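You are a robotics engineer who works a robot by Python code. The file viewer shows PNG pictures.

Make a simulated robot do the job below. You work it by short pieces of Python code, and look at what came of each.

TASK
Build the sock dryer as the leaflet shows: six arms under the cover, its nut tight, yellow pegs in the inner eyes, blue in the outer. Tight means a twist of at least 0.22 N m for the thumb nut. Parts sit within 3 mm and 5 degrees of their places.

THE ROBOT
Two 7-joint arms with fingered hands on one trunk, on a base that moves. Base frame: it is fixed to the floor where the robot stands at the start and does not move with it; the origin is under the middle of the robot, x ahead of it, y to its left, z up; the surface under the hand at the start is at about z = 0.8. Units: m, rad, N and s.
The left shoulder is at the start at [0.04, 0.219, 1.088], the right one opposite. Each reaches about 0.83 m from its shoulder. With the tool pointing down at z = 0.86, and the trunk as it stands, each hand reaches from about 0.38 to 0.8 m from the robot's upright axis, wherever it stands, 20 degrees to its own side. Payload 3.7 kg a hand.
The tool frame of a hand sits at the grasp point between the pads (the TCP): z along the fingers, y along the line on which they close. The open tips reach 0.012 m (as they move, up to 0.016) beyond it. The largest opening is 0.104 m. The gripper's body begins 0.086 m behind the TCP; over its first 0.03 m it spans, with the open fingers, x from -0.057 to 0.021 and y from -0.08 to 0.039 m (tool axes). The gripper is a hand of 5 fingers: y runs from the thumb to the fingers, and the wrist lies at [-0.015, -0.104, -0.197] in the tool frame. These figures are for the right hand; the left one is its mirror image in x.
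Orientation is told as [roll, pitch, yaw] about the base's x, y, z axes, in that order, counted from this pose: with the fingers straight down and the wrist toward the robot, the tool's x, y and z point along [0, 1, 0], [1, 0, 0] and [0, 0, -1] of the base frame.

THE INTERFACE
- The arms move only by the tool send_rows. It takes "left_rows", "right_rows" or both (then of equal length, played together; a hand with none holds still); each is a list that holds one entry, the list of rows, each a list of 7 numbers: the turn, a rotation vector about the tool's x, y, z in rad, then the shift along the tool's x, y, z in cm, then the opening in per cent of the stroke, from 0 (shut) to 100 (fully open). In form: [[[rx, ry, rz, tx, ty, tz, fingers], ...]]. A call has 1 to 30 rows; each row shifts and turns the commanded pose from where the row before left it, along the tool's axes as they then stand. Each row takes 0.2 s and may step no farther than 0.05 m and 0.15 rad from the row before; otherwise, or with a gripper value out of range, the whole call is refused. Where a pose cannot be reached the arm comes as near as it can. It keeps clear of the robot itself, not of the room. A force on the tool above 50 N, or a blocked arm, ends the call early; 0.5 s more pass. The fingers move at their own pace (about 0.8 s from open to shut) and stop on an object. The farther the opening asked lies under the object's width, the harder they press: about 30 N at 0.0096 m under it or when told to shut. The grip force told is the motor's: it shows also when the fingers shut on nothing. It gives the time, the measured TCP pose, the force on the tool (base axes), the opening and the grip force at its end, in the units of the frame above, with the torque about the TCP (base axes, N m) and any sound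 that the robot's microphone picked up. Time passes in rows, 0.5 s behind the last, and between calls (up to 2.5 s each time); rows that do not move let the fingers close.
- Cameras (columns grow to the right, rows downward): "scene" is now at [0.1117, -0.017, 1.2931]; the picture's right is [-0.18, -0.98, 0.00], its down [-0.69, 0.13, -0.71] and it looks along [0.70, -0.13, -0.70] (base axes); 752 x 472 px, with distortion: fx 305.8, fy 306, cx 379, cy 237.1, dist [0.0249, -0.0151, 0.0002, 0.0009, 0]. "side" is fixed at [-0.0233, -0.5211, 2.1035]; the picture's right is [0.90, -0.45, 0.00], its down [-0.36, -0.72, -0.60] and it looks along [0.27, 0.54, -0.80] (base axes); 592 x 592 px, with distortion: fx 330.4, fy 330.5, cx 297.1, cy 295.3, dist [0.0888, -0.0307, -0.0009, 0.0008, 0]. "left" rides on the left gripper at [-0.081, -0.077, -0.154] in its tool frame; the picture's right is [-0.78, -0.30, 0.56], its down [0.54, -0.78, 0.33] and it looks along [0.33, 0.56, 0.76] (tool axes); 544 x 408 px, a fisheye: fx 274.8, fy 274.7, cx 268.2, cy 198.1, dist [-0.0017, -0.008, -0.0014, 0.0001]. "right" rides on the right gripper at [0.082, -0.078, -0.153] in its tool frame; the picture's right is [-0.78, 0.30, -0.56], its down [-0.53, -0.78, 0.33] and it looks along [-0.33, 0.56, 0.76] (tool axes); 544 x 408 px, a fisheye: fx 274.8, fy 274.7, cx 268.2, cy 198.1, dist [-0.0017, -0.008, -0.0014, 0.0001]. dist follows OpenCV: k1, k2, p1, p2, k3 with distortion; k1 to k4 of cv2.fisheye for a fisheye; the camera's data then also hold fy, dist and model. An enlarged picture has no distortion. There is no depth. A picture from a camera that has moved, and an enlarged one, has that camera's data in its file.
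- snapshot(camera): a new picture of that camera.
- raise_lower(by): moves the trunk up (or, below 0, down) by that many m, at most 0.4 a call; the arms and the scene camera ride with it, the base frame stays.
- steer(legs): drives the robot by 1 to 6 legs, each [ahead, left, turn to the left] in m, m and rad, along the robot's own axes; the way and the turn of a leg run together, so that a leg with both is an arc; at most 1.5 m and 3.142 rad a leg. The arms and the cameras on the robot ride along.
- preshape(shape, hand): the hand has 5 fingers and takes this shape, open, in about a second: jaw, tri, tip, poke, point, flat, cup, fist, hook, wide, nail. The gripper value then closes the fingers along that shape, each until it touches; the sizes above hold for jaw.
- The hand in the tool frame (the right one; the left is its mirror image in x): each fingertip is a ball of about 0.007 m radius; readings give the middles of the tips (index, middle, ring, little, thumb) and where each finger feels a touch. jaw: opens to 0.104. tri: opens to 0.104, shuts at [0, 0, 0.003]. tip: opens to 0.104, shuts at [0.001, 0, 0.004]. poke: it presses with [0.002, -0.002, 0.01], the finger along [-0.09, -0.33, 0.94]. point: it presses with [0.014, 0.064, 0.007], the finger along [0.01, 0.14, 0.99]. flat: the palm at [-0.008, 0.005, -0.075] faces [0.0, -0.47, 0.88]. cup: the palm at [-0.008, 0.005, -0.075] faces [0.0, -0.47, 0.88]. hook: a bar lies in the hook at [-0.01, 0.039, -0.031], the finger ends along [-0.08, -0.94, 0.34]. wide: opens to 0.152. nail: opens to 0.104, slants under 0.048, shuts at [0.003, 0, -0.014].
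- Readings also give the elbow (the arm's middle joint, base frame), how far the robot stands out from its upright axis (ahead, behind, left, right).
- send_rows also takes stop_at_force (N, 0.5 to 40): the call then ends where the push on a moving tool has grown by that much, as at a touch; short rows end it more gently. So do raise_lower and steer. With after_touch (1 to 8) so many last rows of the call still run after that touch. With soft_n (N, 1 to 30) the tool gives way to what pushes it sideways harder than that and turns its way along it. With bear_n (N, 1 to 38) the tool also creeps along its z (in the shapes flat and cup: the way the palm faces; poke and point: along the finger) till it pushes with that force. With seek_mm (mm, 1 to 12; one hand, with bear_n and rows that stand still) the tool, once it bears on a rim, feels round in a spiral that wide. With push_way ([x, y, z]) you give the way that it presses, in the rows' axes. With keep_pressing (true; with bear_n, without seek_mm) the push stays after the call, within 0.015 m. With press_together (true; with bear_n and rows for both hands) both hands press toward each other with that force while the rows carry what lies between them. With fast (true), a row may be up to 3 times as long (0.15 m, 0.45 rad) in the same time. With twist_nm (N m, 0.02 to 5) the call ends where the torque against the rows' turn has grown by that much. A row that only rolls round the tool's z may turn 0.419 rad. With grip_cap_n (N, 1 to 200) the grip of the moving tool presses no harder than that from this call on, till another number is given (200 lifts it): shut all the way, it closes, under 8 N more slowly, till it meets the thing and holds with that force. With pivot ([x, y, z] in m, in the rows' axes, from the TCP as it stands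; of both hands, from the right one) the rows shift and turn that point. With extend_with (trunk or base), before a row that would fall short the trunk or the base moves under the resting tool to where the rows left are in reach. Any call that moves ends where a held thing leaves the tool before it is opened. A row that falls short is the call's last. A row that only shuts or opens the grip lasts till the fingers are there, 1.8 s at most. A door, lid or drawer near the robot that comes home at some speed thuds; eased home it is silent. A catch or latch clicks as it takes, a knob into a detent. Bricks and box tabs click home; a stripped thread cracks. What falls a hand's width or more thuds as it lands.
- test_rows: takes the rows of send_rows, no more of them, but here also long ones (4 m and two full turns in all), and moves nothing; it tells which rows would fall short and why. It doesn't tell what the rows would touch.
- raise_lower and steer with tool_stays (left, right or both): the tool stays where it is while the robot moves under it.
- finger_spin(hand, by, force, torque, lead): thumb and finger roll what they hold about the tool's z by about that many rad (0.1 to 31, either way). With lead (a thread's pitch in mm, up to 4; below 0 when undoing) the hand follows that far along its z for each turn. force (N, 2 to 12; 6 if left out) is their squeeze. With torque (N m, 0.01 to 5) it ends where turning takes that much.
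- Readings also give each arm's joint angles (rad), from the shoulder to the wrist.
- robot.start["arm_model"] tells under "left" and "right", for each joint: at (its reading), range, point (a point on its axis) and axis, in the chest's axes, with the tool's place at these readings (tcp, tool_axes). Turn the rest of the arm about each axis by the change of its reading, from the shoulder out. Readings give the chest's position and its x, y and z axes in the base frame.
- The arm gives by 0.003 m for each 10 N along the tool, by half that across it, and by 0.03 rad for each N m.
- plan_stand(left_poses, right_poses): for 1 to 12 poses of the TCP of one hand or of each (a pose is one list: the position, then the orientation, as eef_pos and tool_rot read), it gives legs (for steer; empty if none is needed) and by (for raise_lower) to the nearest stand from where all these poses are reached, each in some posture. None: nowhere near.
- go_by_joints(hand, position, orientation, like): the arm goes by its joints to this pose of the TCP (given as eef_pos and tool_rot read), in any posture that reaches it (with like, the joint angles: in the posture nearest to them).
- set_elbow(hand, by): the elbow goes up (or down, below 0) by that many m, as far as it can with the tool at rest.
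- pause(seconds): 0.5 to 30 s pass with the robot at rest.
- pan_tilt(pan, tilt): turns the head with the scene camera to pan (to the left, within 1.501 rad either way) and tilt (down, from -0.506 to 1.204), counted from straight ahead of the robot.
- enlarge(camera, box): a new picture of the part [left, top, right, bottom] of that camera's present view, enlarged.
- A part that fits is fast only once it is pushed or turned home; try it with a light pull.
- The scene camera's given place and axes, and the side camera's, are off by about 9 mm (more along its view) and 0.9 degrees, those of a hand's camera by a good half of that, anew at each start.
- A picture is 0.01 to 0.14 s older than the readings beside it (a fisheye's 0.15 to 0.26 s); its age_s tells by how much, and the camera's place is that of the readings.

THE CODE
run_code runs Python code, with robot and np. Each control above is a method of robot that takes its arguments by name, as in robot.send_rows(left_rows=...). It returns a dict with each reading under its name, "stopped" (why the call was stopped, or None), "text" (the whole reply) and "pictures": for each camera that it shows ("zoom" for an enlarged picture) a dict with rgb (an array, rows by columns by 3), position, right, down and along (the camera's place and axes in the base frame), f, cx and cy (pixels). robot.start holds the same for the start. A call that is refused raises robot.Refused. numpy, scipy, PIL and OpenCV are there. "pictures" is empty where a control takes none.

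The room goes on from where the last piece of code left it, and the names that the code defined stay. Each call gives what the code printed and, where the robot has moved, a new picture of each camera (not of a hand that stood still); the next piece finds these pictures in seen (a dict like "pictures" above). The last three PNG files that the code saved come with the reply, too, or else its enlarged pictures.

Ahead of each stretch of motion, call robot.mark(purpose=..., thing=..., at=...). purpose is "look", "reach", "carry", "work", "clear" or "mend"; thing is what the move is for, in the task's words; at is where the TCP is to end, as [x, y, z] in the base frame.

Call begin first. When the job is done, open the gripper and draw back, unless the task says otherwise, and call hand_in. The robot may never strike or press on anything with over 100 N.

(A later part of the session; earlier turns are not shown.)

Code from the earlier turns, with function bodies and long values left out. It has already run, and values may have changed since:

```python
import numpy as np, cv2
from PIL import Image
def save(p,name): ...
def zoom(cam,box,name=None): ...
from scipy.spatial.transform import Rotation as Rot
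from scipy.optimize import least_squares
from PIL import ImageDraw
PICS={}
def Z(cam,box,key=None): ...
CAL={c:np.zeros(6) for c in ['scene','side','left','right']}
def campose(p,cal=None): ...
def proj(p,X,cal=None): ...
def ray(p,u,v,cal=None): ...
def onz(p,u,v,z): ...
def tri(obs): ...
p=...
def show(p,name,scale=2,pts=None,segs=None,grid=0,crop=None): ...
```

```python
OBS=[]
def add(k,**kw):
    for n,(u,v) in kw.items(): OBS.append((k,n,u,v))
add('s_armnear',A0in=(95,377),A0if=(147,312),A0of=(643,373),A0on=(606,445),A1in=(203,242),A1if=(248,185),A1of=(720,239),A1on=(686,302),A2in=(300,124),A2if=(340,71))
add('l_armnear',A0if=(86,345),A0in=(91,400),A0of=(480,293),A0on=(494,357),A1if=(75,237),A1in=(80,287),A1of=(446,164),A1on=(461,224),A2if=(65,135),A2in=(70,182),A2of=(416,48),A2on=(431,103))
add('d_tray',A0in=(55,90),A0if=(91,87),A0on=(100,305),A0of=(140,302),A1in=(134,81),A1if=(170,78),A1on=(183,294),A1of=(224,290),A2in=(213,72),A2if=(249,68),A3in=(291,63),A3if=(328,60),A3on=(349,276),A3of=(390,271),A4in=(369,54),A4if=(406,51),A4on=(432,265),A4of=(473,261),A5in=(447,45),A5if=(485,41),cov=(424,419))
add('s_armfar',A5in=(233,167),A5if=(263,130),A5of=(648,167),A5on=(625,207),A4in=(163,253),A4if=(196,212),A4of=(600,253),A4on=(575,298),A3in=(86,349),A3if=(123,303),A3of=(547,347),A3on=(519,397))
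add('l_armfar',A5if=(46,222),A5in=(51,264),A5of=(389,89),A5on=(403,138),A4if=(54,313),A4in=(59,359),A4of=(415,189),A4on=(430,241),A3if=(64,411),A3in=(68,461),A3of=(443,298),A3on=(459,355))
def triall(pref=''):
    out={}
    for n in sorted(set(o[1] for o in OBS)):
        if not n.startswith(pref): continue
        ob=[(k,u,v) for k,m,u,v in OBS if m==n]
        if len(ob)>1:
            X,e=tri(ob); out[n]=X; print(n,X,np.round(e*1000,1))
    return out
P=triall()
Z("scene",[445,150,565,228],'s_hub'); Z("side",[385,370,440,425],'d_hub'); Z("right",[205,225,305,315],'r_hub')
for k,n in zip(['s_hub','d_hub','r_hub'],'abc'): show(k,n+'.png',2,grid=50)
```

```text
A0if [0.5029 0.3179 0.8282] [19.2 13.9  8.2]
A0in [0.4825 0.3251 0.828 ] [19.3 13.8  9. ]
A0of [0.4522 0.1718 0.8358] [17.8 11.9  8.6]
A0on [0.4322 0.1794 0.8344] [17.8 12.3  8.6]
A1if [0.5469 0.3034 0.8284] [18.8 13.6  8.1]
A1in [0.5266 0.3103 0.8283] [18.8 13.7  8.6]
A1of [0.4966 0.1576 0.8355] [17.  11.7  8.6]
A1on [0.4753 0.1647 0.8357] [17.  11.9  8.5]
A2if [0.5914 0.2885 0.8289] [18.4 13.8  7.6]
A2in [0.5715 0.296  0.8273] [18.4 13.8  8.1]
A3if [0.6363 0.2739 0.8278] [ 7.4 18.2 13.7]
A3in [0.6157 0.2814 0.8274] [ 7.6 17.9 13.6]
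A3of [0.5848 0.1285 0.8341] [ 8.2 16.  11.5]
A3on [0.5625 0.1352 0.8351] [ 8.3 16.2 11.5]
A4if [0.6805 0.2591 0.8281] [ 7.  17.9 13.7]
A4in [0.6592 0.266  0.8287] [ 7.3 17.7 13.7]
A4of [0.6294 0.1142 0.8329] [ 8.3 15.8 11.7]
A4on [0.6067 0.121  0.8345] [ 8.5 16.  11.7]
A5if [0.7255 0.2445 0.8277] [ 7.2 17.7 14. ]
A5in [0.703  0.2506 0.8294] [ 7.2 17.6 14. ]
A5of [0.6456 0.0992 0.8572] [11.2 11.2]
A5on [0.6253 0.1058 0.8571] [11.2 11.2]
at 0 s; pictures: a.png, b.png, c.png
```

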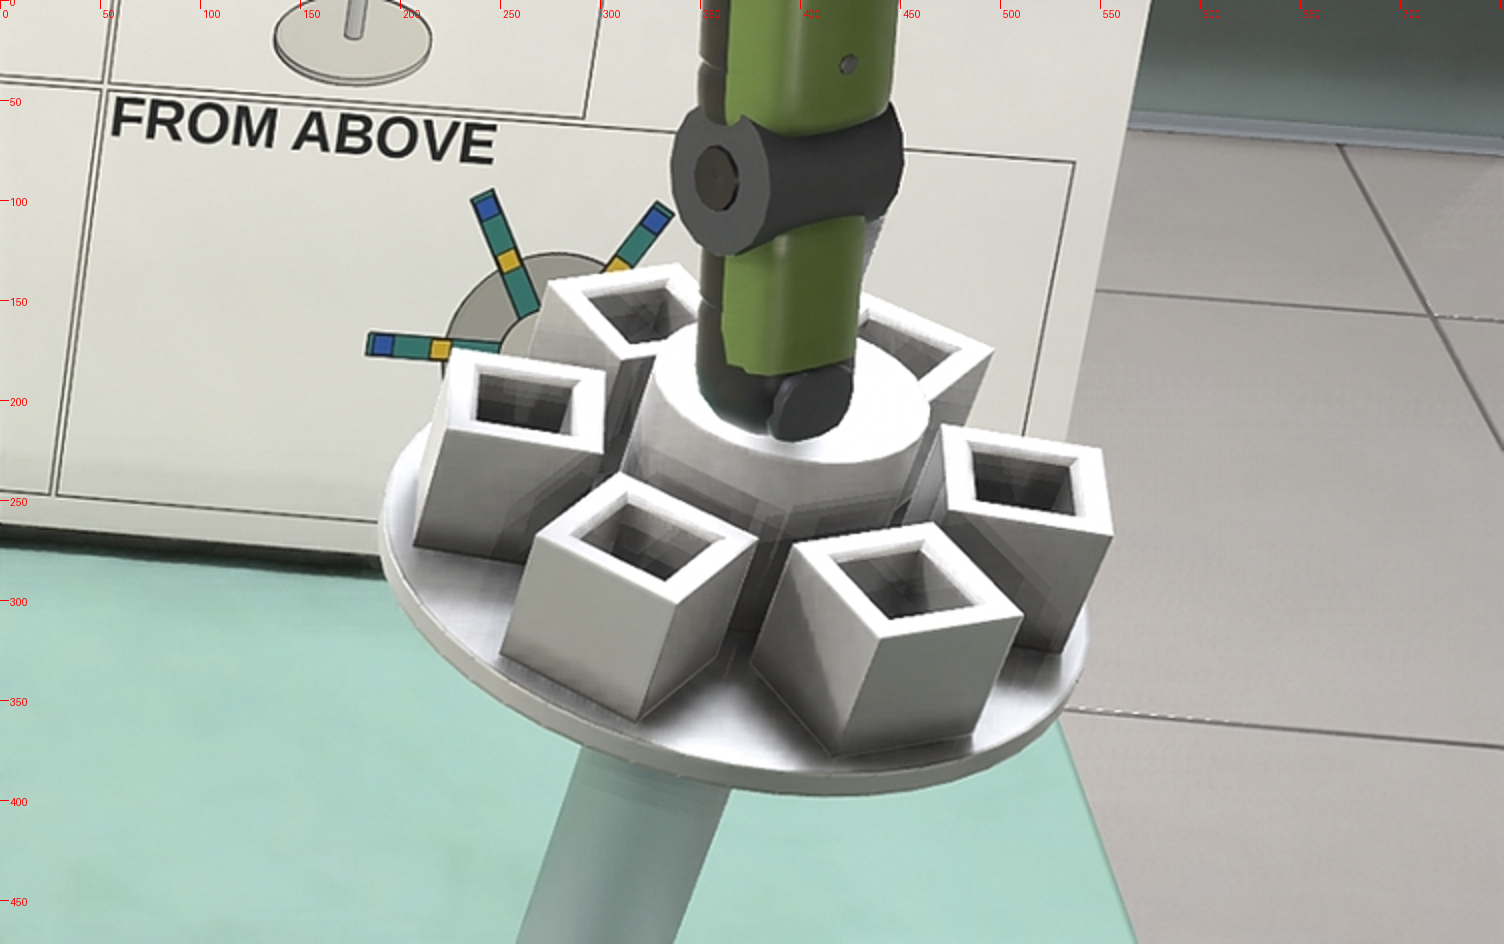

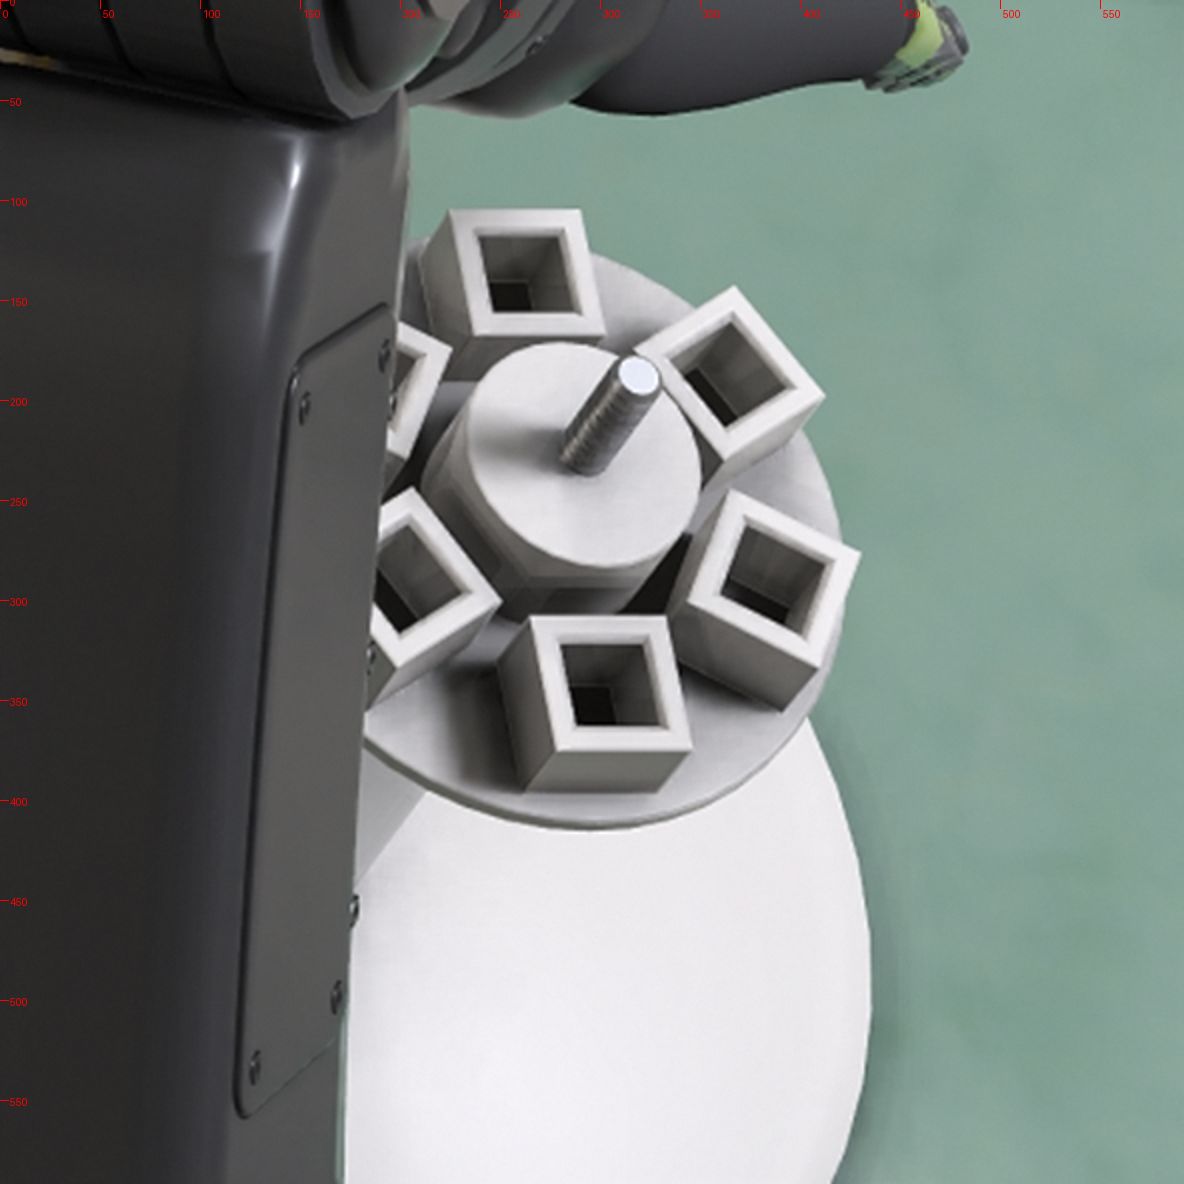

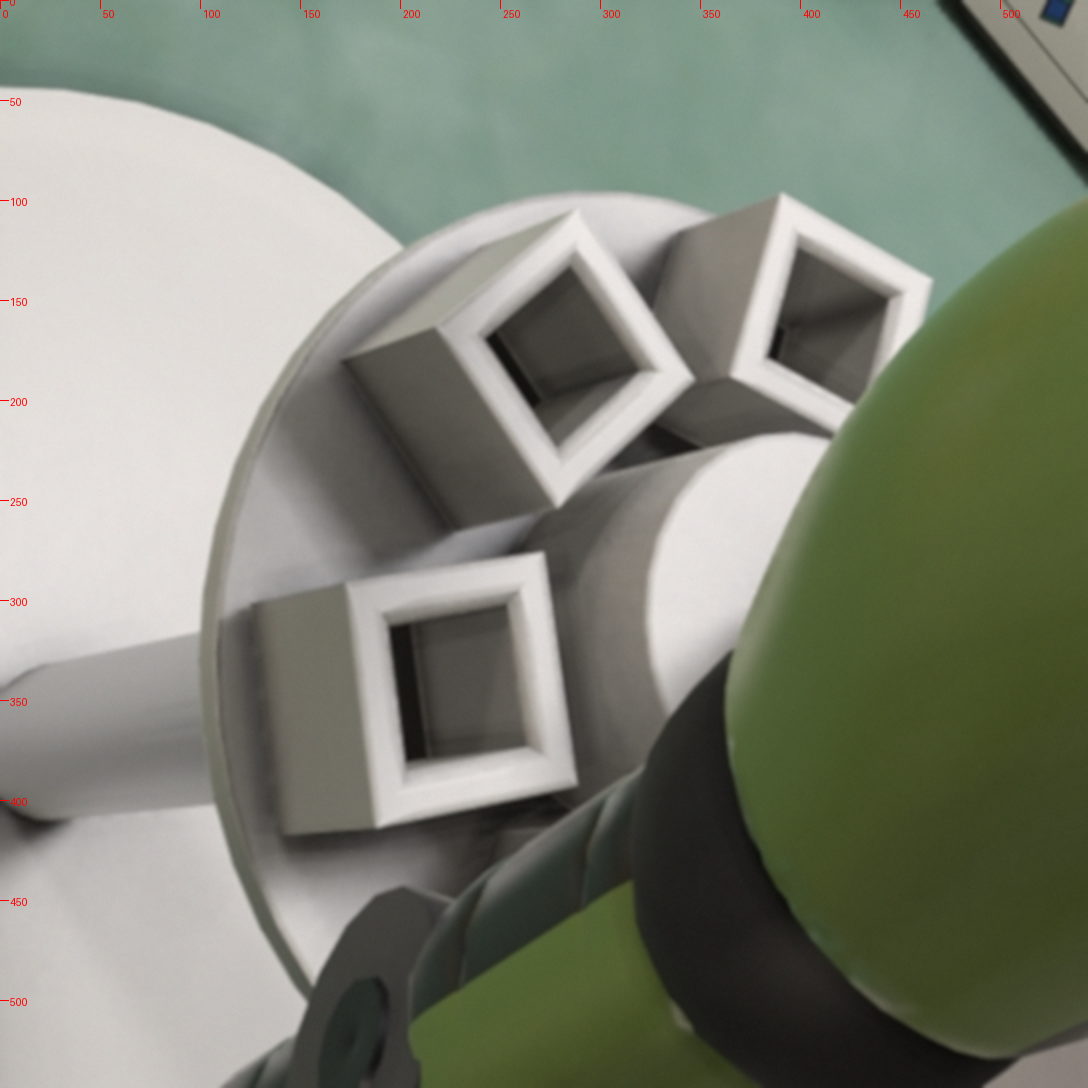

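```python
def add2(k,s=2,off=(0,0),**kw):
    for n,(u,v) in kw.items(): OBS.append((k,n,(u+.5)/s-.5+off[0],(v+.5)/s-.5+off[1]))
add2('s_hub',S1om=(452,348),S1im=(605,372),S1ip=(604,453),S1op=(446,428),S2im=(619,473),S2ip=(757,538),S2om=(536,535),S2op=(676,603),S3im=(794,545),S3ip=(932,522),S3om=(878,638),S3op=(1023,614),S4im=(946,507),S4ip=(942,425),S4om=(1113,535),S4op=(1101,449),S5om=(993,349),S0op=(549,281),S0om=(679,264),S0ip=(621,359))
add2('d_hub',S1op=(450,210),S1om=(580,210),S1ip=(472,335),S1im=(605,335),S0op=(734,286),S0om=(824,395),S0ip=(635,350),S0im=(725,462),S5ip=(730,490),S5im=(688,600),S5op=(860,554),S5om=(818,667),S4ip=(666,617),S4im=(531,617),S4op=(692,750),S4om=(555,750),S3ip=(500,601),S3im=(414,488),S3op=(396,669),S2im=(451,347),stud=(638,377))
add2('r_hub',S2om=(345,583),S2op=(376,827),S2im=(544,552),S2ip=(577,784),S1op=(437,328),S1om=(576,209),S1ip=(557,508),S1im=(694,379),S0op=(781,193),S0om=(933,279),S0ip=(731,373))
P=triall('S')
Z("right",[0,20,130,180],'r_tray'); Z("scene",[255,175,380,275],'s_cov'); Z("left",[360,60,470,195],'l_cov')
for k,n in zip(['r_tray','s_cov','l_cov'],'abc'): show(k,n+'.png',2,grid=50)
```

```text
S0ip [ 0.5282 -0.3048  0.987 ] [3.6 8.6 8. ]
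S0om [ 0.55   -0.3246  0.9872] [3.5 8.9 8.4]
S0op [ 0.5493 -0.3037  0.9867] [3.6 8.7 8.6]
S1im [ 0.5253 -0.3008  0.9873] [3.7 8.6 7.9]
S1ip [ 0.5061 -0.2911  0.9879] [3.7 8.4 7.4]
S1om [ 0.5354 -0.2822  0.9866] [3.7 8.6 8.6]
S1op [ 0.5165 -0.2727  0.987 ] [3.9 8.4 8.1]
S2im [ 0.5017 -0.2913  0.9878] [3.9 8.5 7.3]
S2ip [ 0.4781 -0.3011  0.9889] [3.2 3.2]
S2om [ 0.485  -0.2729  0.9878] [3.8 3.8]
S2op [ 0.4675 -0.2843  0.9879] [3.2 3.2]
S3im [ 0.4894 -0.3072  0.9824] [4.8 4.8]
S3ip [ 0.4898 -0.3281  0.9832] [4.8 4.8]
S3op [ 0.4682 -0.3296  0.9834] [5. 5.]
S4im [ 0.4929 -0.3322  0.9829] [4.6 4.6]
S4ip [ 0.5117 -0.3418  0.9828] [4.8 4.8]
S4om [ 0.4822 -0.351   0.9837] [5.1 5.1]
S4op [ 0.5014 -0.3605  0.9836] [5. 5.]
S5om [ 0.5279 -0.3588  0.9832] [4.8 4.8]
at 0 s; pictures: a.png, b.png, c.png
```

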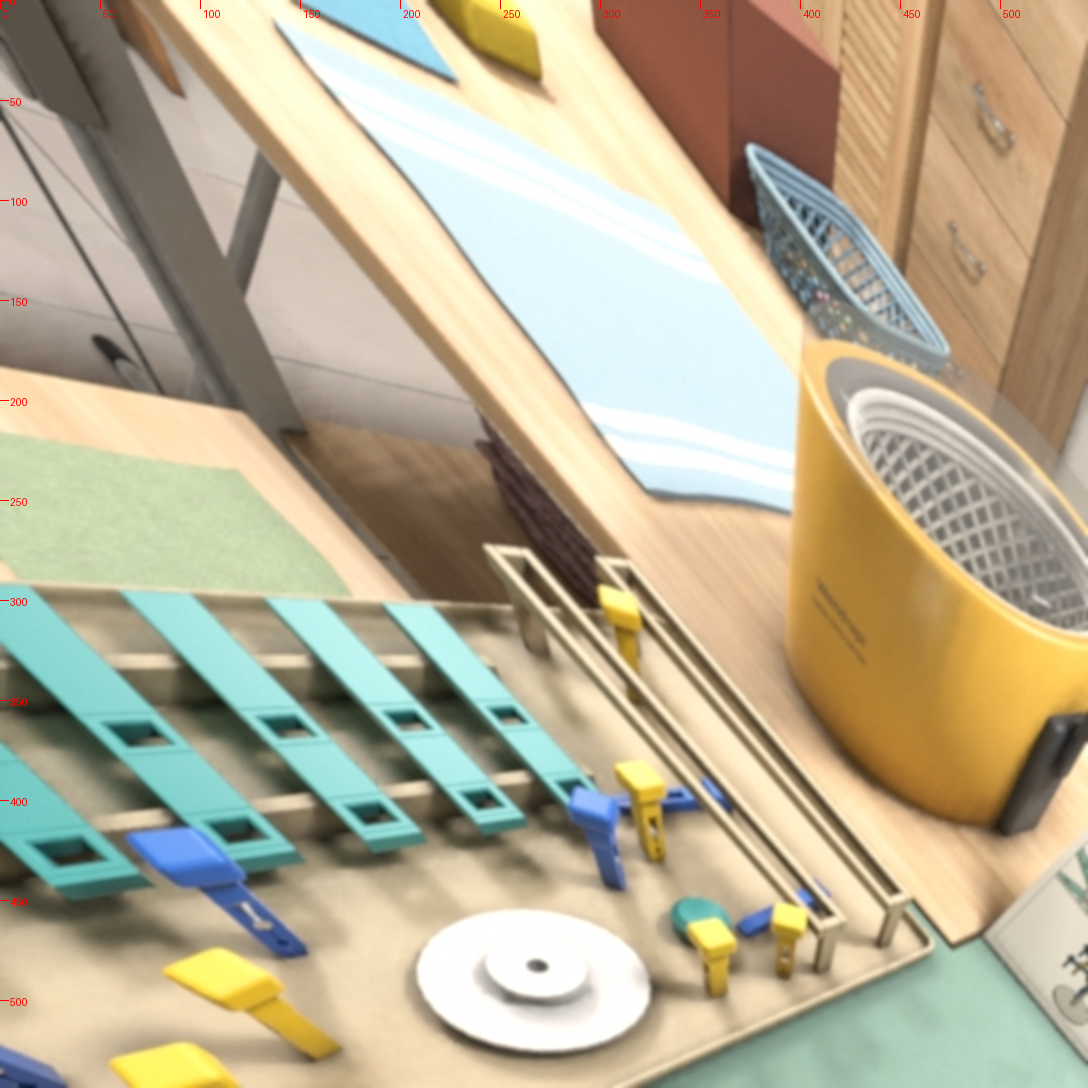

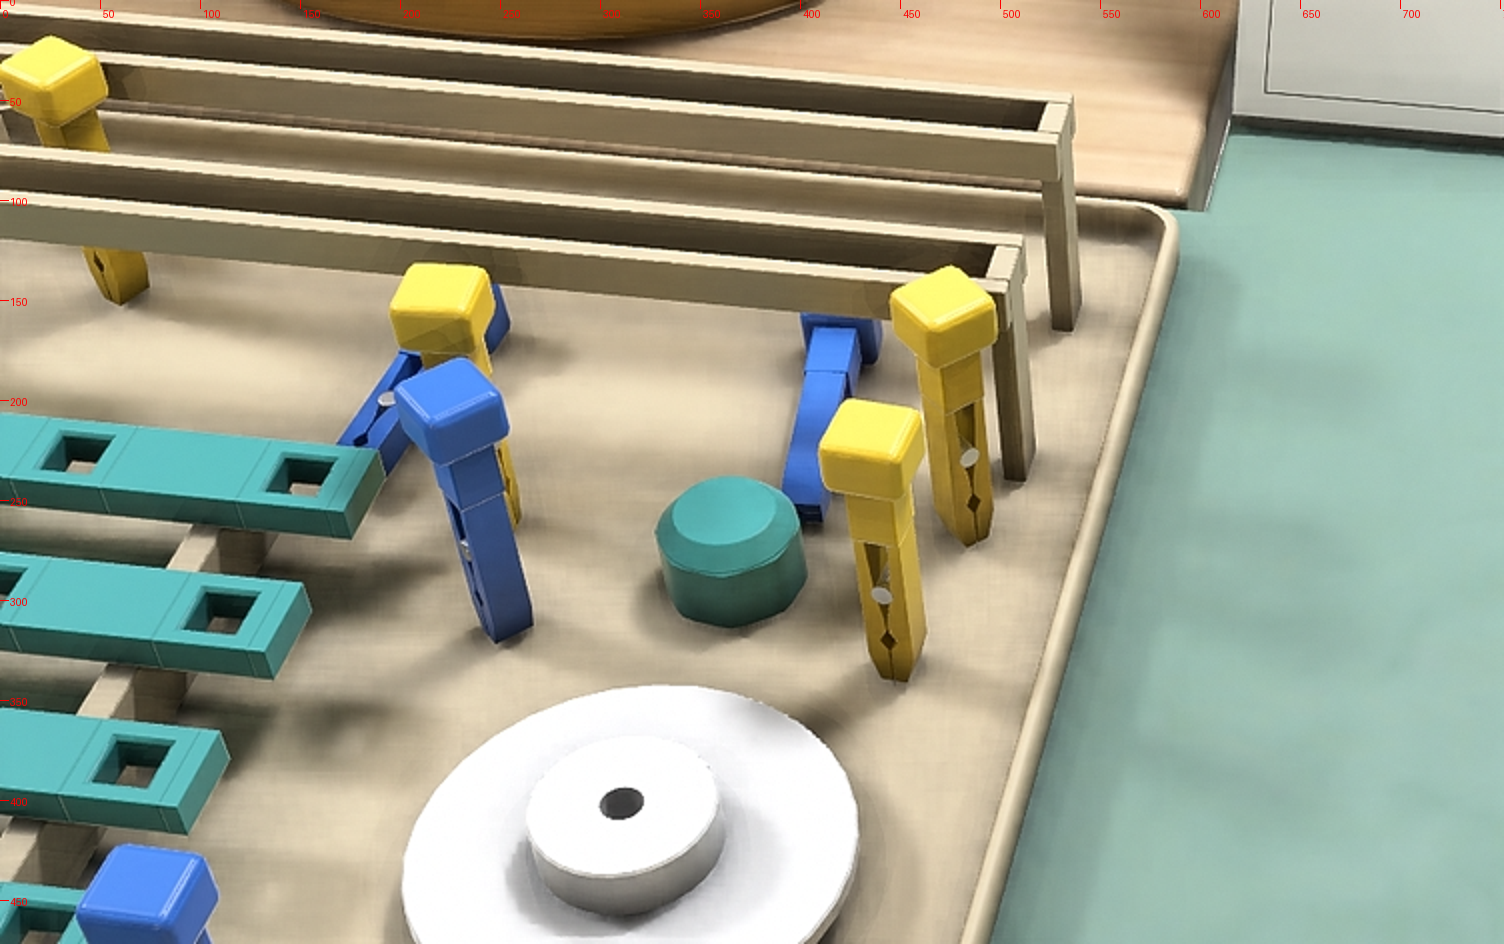

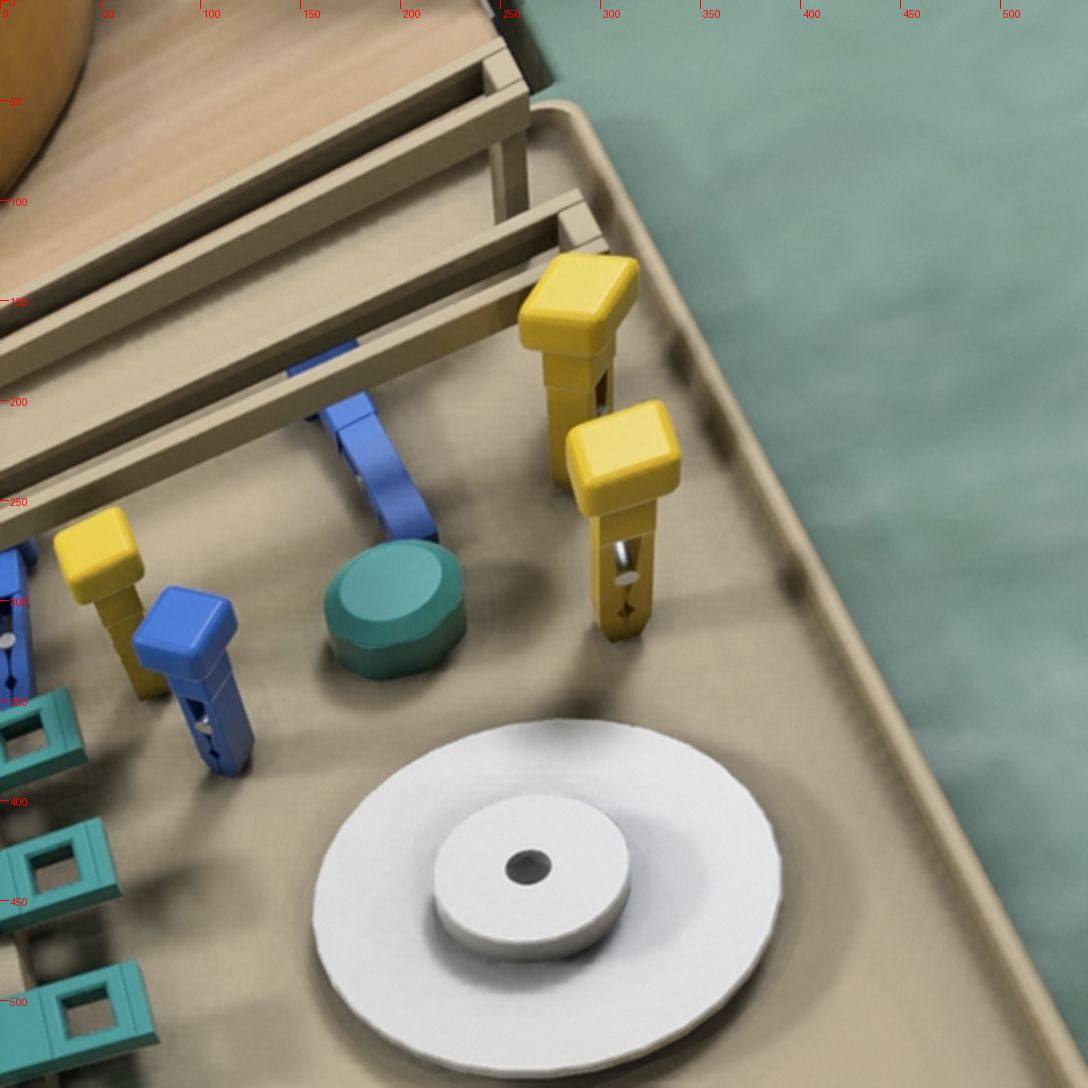

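```python
add2('r_tray',cov=(538,965),A5in=(383,604),A5if=(431,604),A4in=(266,599),A4if=(325,601),A3in=(120,592),A3if=(191,595),A4of=(526,816),A4on=(477,822),A3of=(424,831),A3on=(365,838),A2of=(302,850),A1of=(149,874),A1on=(59,886))
add2('s_cov',cov=(622,803),nut=(723,511))
add2('l_cov',cov=(528,867),nut=(391,580))
Z("scene",[365,60,505,200],'s_leaf'); Z("side",[428,300,568,445],'d_leaf'); Z("right",[195,5,385,190],'r_leaf')
for k,n in zip(['s_leaf','d_leaf','r_leaf'],'abc'): show(k,n+'.png',2,grid=50)
```

```text
at 0 s; pictures: a.png, b.png, c.png
```

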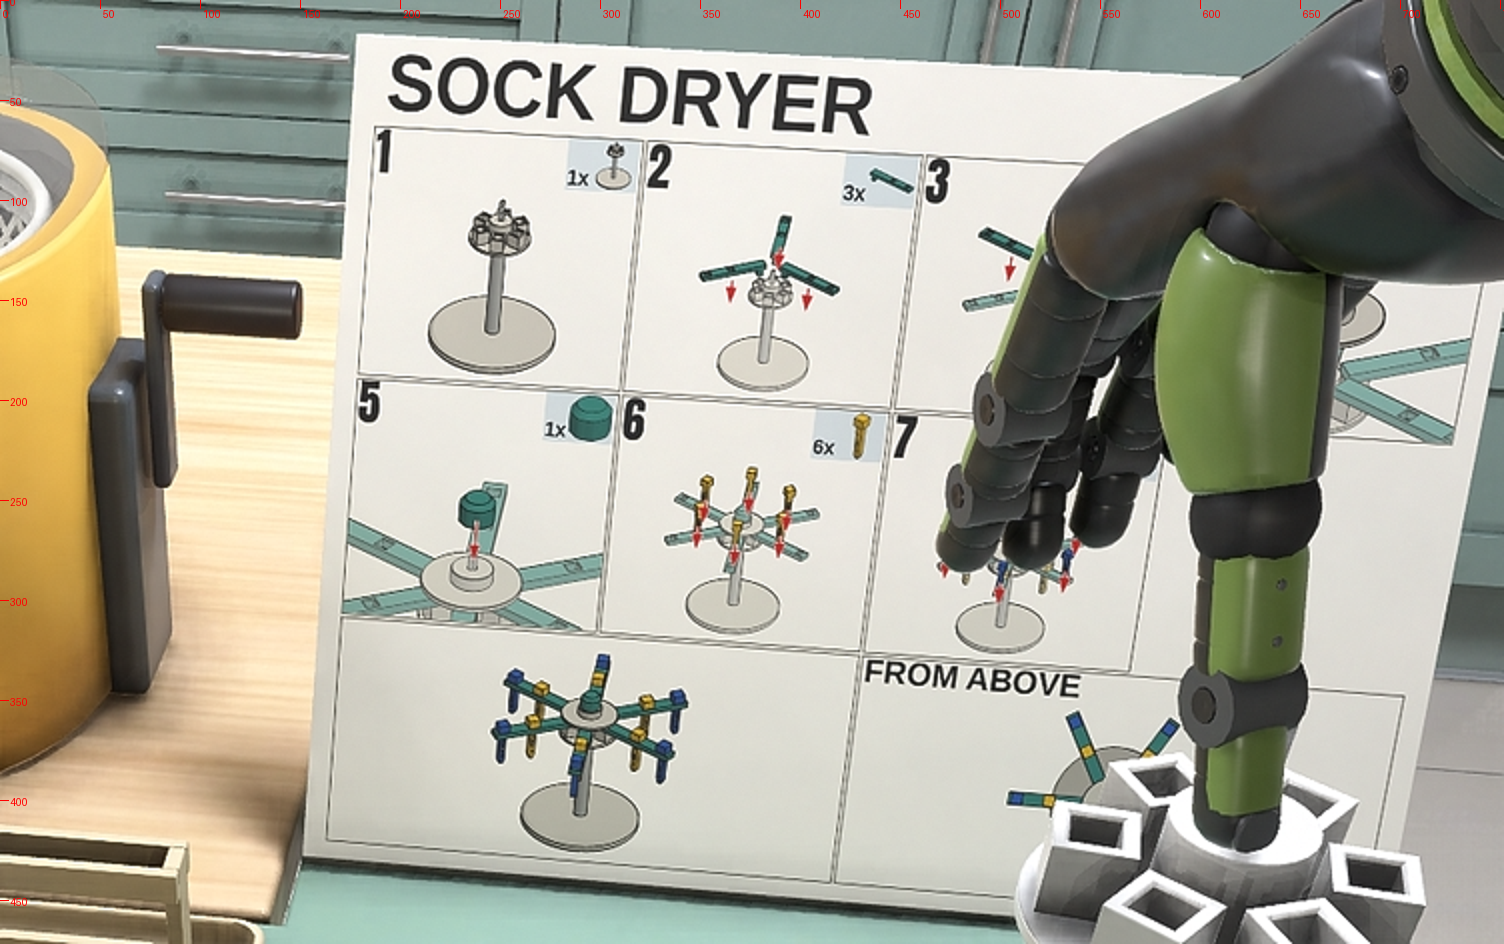

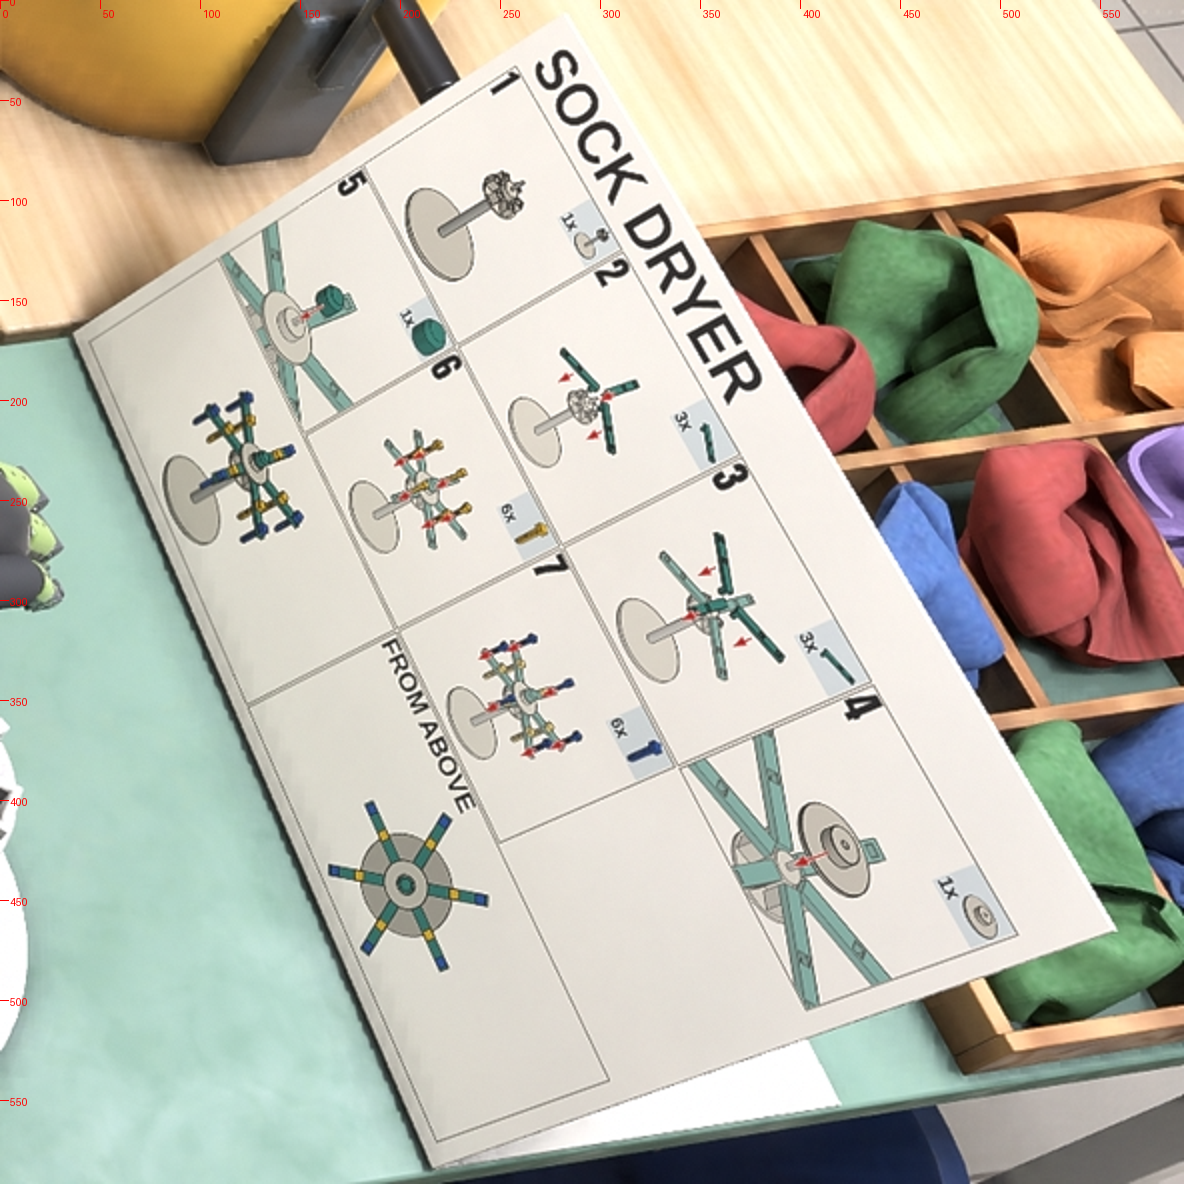

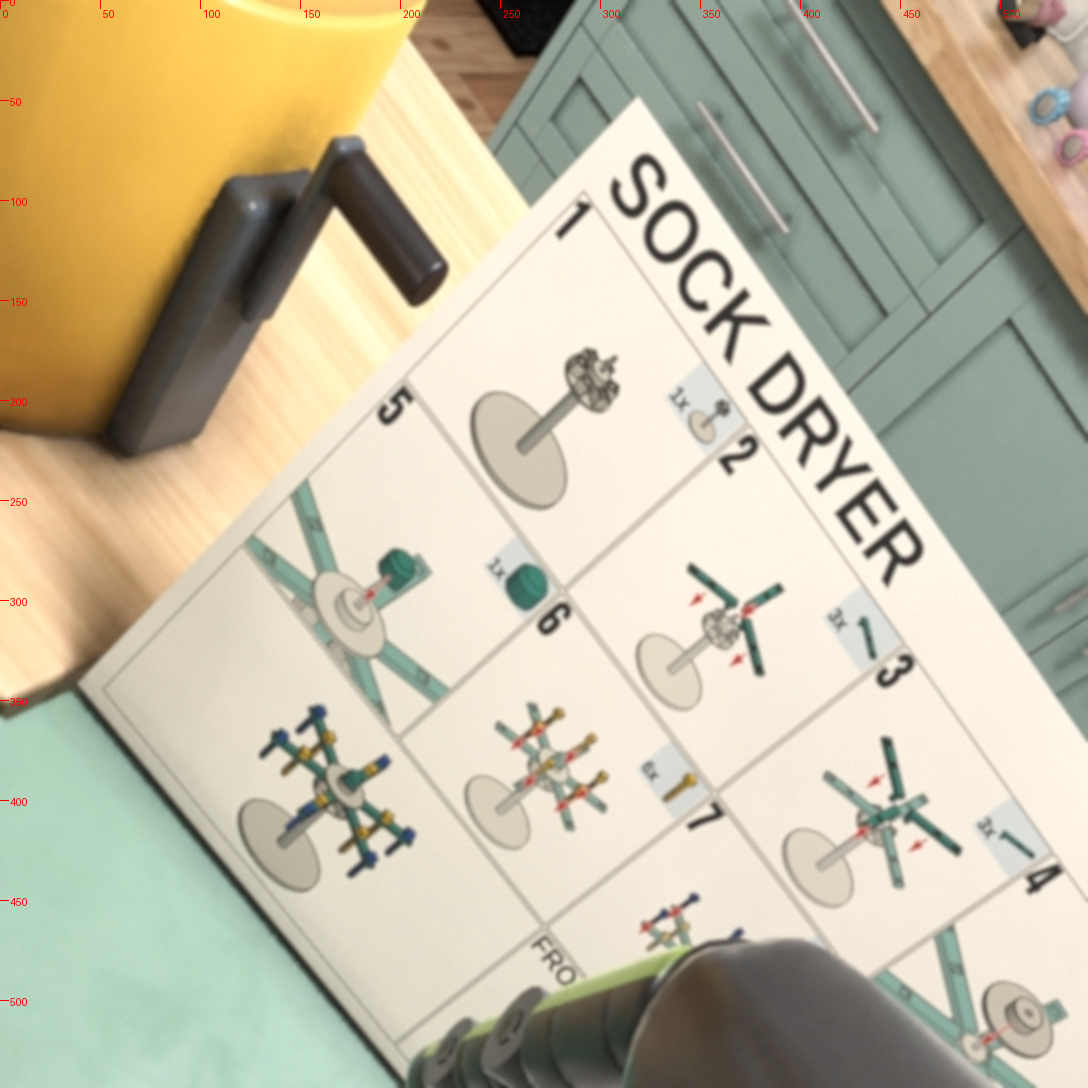

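```python
add2('s_leaf',Ltl=(375,127),Lbl=(327,840),Lc1=(620,393),Lc2=(892,411),Lc3=(861,654),Lbm=(834,882),Lt2=(924,155),Lr=(1404,696))
add2('d_leaf',Ltl=(518,66),Lbl=(89,342),Lc1=(457,347),Lc2=(561,546),Lc3=(397,629),Lbm=(247,705),Lt2=(740,456),Lr=(609,1080))
add2('r_leaf',Ltl=(583,191),Lbl=(104,689),Lc1=(564,591),Lc2=(714,792),Lc3=(544,926),Lbm=(397,1044),Lt2=(905,647))
R0=np.array([[0,1,0],[1,0,0],[0,0,-1.]]).T
def toolR(rpy): return Rot.from_euler('xyz',rpy).as_matrix()@R0
def rpy_of(R): return Rot.from_matrix(R@R0.T).as_euler('xyz')
S=robot.start
def tips(r,h): return np.array(r[h+'_eef_pos'])+np.array(r[h+'_fingertips'])@toolR(r[h+'_tool_rot']).T
KNOWN=[]  # (pic,X,u,v,sigma_m)
def bundle(verbose=True):
    names=[n for n in sorted(set(o[1] for o in OBS)) if sum(o[1]==n for o in OBS)>1]
    X0=np.array([tri([(k,u,v) for k,m,u,v in OBS if m==n])[0] for n in names]); idx={n:i for i,n in enumerate(names)}
    cams=list(CAL); byp={}
    for k,n,u,v in OBS:
        if n in idx: byp.setdefault(k,[]).append((idx[n],u,v))
    byp={k:np.array(v) for k,v in byp.items()}
    iA=[idx[n] for n in names if n[0]=='A']; iS=[idx[n] for n in names if n[0]=='S']
    def f(x,det=False):
        cal={c:x[6*i:6*i+6] for i,c in enumerate(cams)}; X=x[24:].reshape(-1,3); r=[]; D={}
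        for k,o in byp.items():
            e=(proj(PICS[k],X[o[:,0].astype(int)],cal)-o[:,1:]); D[k]=e; r.append(e.ravel()/1.0)
        for c in cams:
            s=1 if c in('scene','side') else .55
            r.append(cal[c]/(s*np.array([.009]*3+[.004,.004,.007])))
        r.append((X[iA,2]-X[iA,2].mean())/.0005); r.append((X[iS,2]-X[iS,2].mean())/.0003)
        for k,Y,u,v,s in KNOWN:
            c,d=ray(PICS[k],u,v,cal); e=(Y-c)-d*((Y-c)@d); r.append(e/s); D.setdefault('K',[]).append(e*1000)
        return D if det else np.concatenate(r)
    sol=least_squares(f,np.concatenate([CAL[c] for c in cams]+[X0.ravel()]),loss='soft_l1',x_scale=.001)
    sd=np.sqrt(np.diag(np.linalg.inv(sol.jac.T@sol.jac)))
    for i,c in enumerate(cams):
        CAL[c]=sol.x[6*i:6*i+6].copy()
        if verbose: print(c,CAL[c],sd[6*i:6*i+6])
    D=f(sol.x,True)
    if verbose:
        print({k:round(float(np.sqrt((e**2).mean())),2) for k,e in D.items() if k!='K'}); print(np.array(D.get('K',[])))
    return dict(zip(names,sol.x[24:].reshape(-1,3)))
P=bundle()
for n in ['A0in','A0if','A0on','A0of','A5in','A5if','A5on','A5of','cov','nut','S1op','S4op','S1ip','S1im','Ltl','Lbl','Lr']: print(n,P[n])
show('s_leaf','a.png',2,pts=tips(S,'right'))
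Z("scene",[20,110,145,250],'s_lh'); show('s_lh','b.png',2,pts=tips(S,'left'))
Z("side",[300,235,350,285],'d_lh'); show('d_lh','c.png',2,pts=tips(S,'left'))
```

```text
scene [0.0089 0.0164 0.0028 0.0057 0.0017 0.0184] [0.0025 0.0036 0.0039 0.0029 0.0029 0.0035]
side [-0.0013 -0.0024  0.0098 -0.0003  0.0085  0.0035] [0.0027 0.0031 0.0046 0.0033 0.0042 0.0076]
left [-0.0014  0.0023  0.0085 -0.0007  0.004   0.002 ] [0.0038 0.0041 0.0054 0.0022 0.0037 0.0038]
right [-0.0033 -0.0092 -0.0098  0.0037 -0.0032 -0.0049] [0.0036 0.0026 0.0041 0.0031 0.0027 0.0038]
{'s_armnear': 0.55, 'l_armnear': 0.57, 'd_tray': 1.28, 's_armfar': 0.54, 'l_armfar': 0.44, 's_hub': 0.37, 'd_hub': 0.39, 'r_hub': 0.38, 'r_tray': 0.86, 's_cov': 0.62, 'l_cov': 1.01, 's_leaf': 0.42, 'd_leaf': 0.26, 'r_leaf': 0.48}
[]
A0in [0.4814 0.3143 0.8263]
A0if [0.5015 0.3072 0.8265]
A0on [0.4325 0.1725 0.8262]
A0of [0.4527 0.1653 0.8271]
A5in [0.6987 0.2389 0.8268]
A5if [0.7195 0.2322 0.8266]
A5on [0.6493 0.0975 0.8267]
A5of [0.6712 0.0904 0.8264]
cov [0.5515 0.037  0.8215]
nut [0.6426 0.0118 0.8194]
S1op [ 0.511  -0.2775  0.9865]
S4op [ 0.4897 -0.3647  0.9865]
S1ip [ 0.5013 -0.2961  0.9866]
S1im [ 0.5201 -0.3057  0.9865]
Ltl [ 0.9401 -0.1919  1.0291]
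Lbl [ 0.8136 -0.1493  0.802 ]
Lr [ 0.7245 -0.5452  0.8768]
at 0 s; pictures: a.png, b.png, c.png
```

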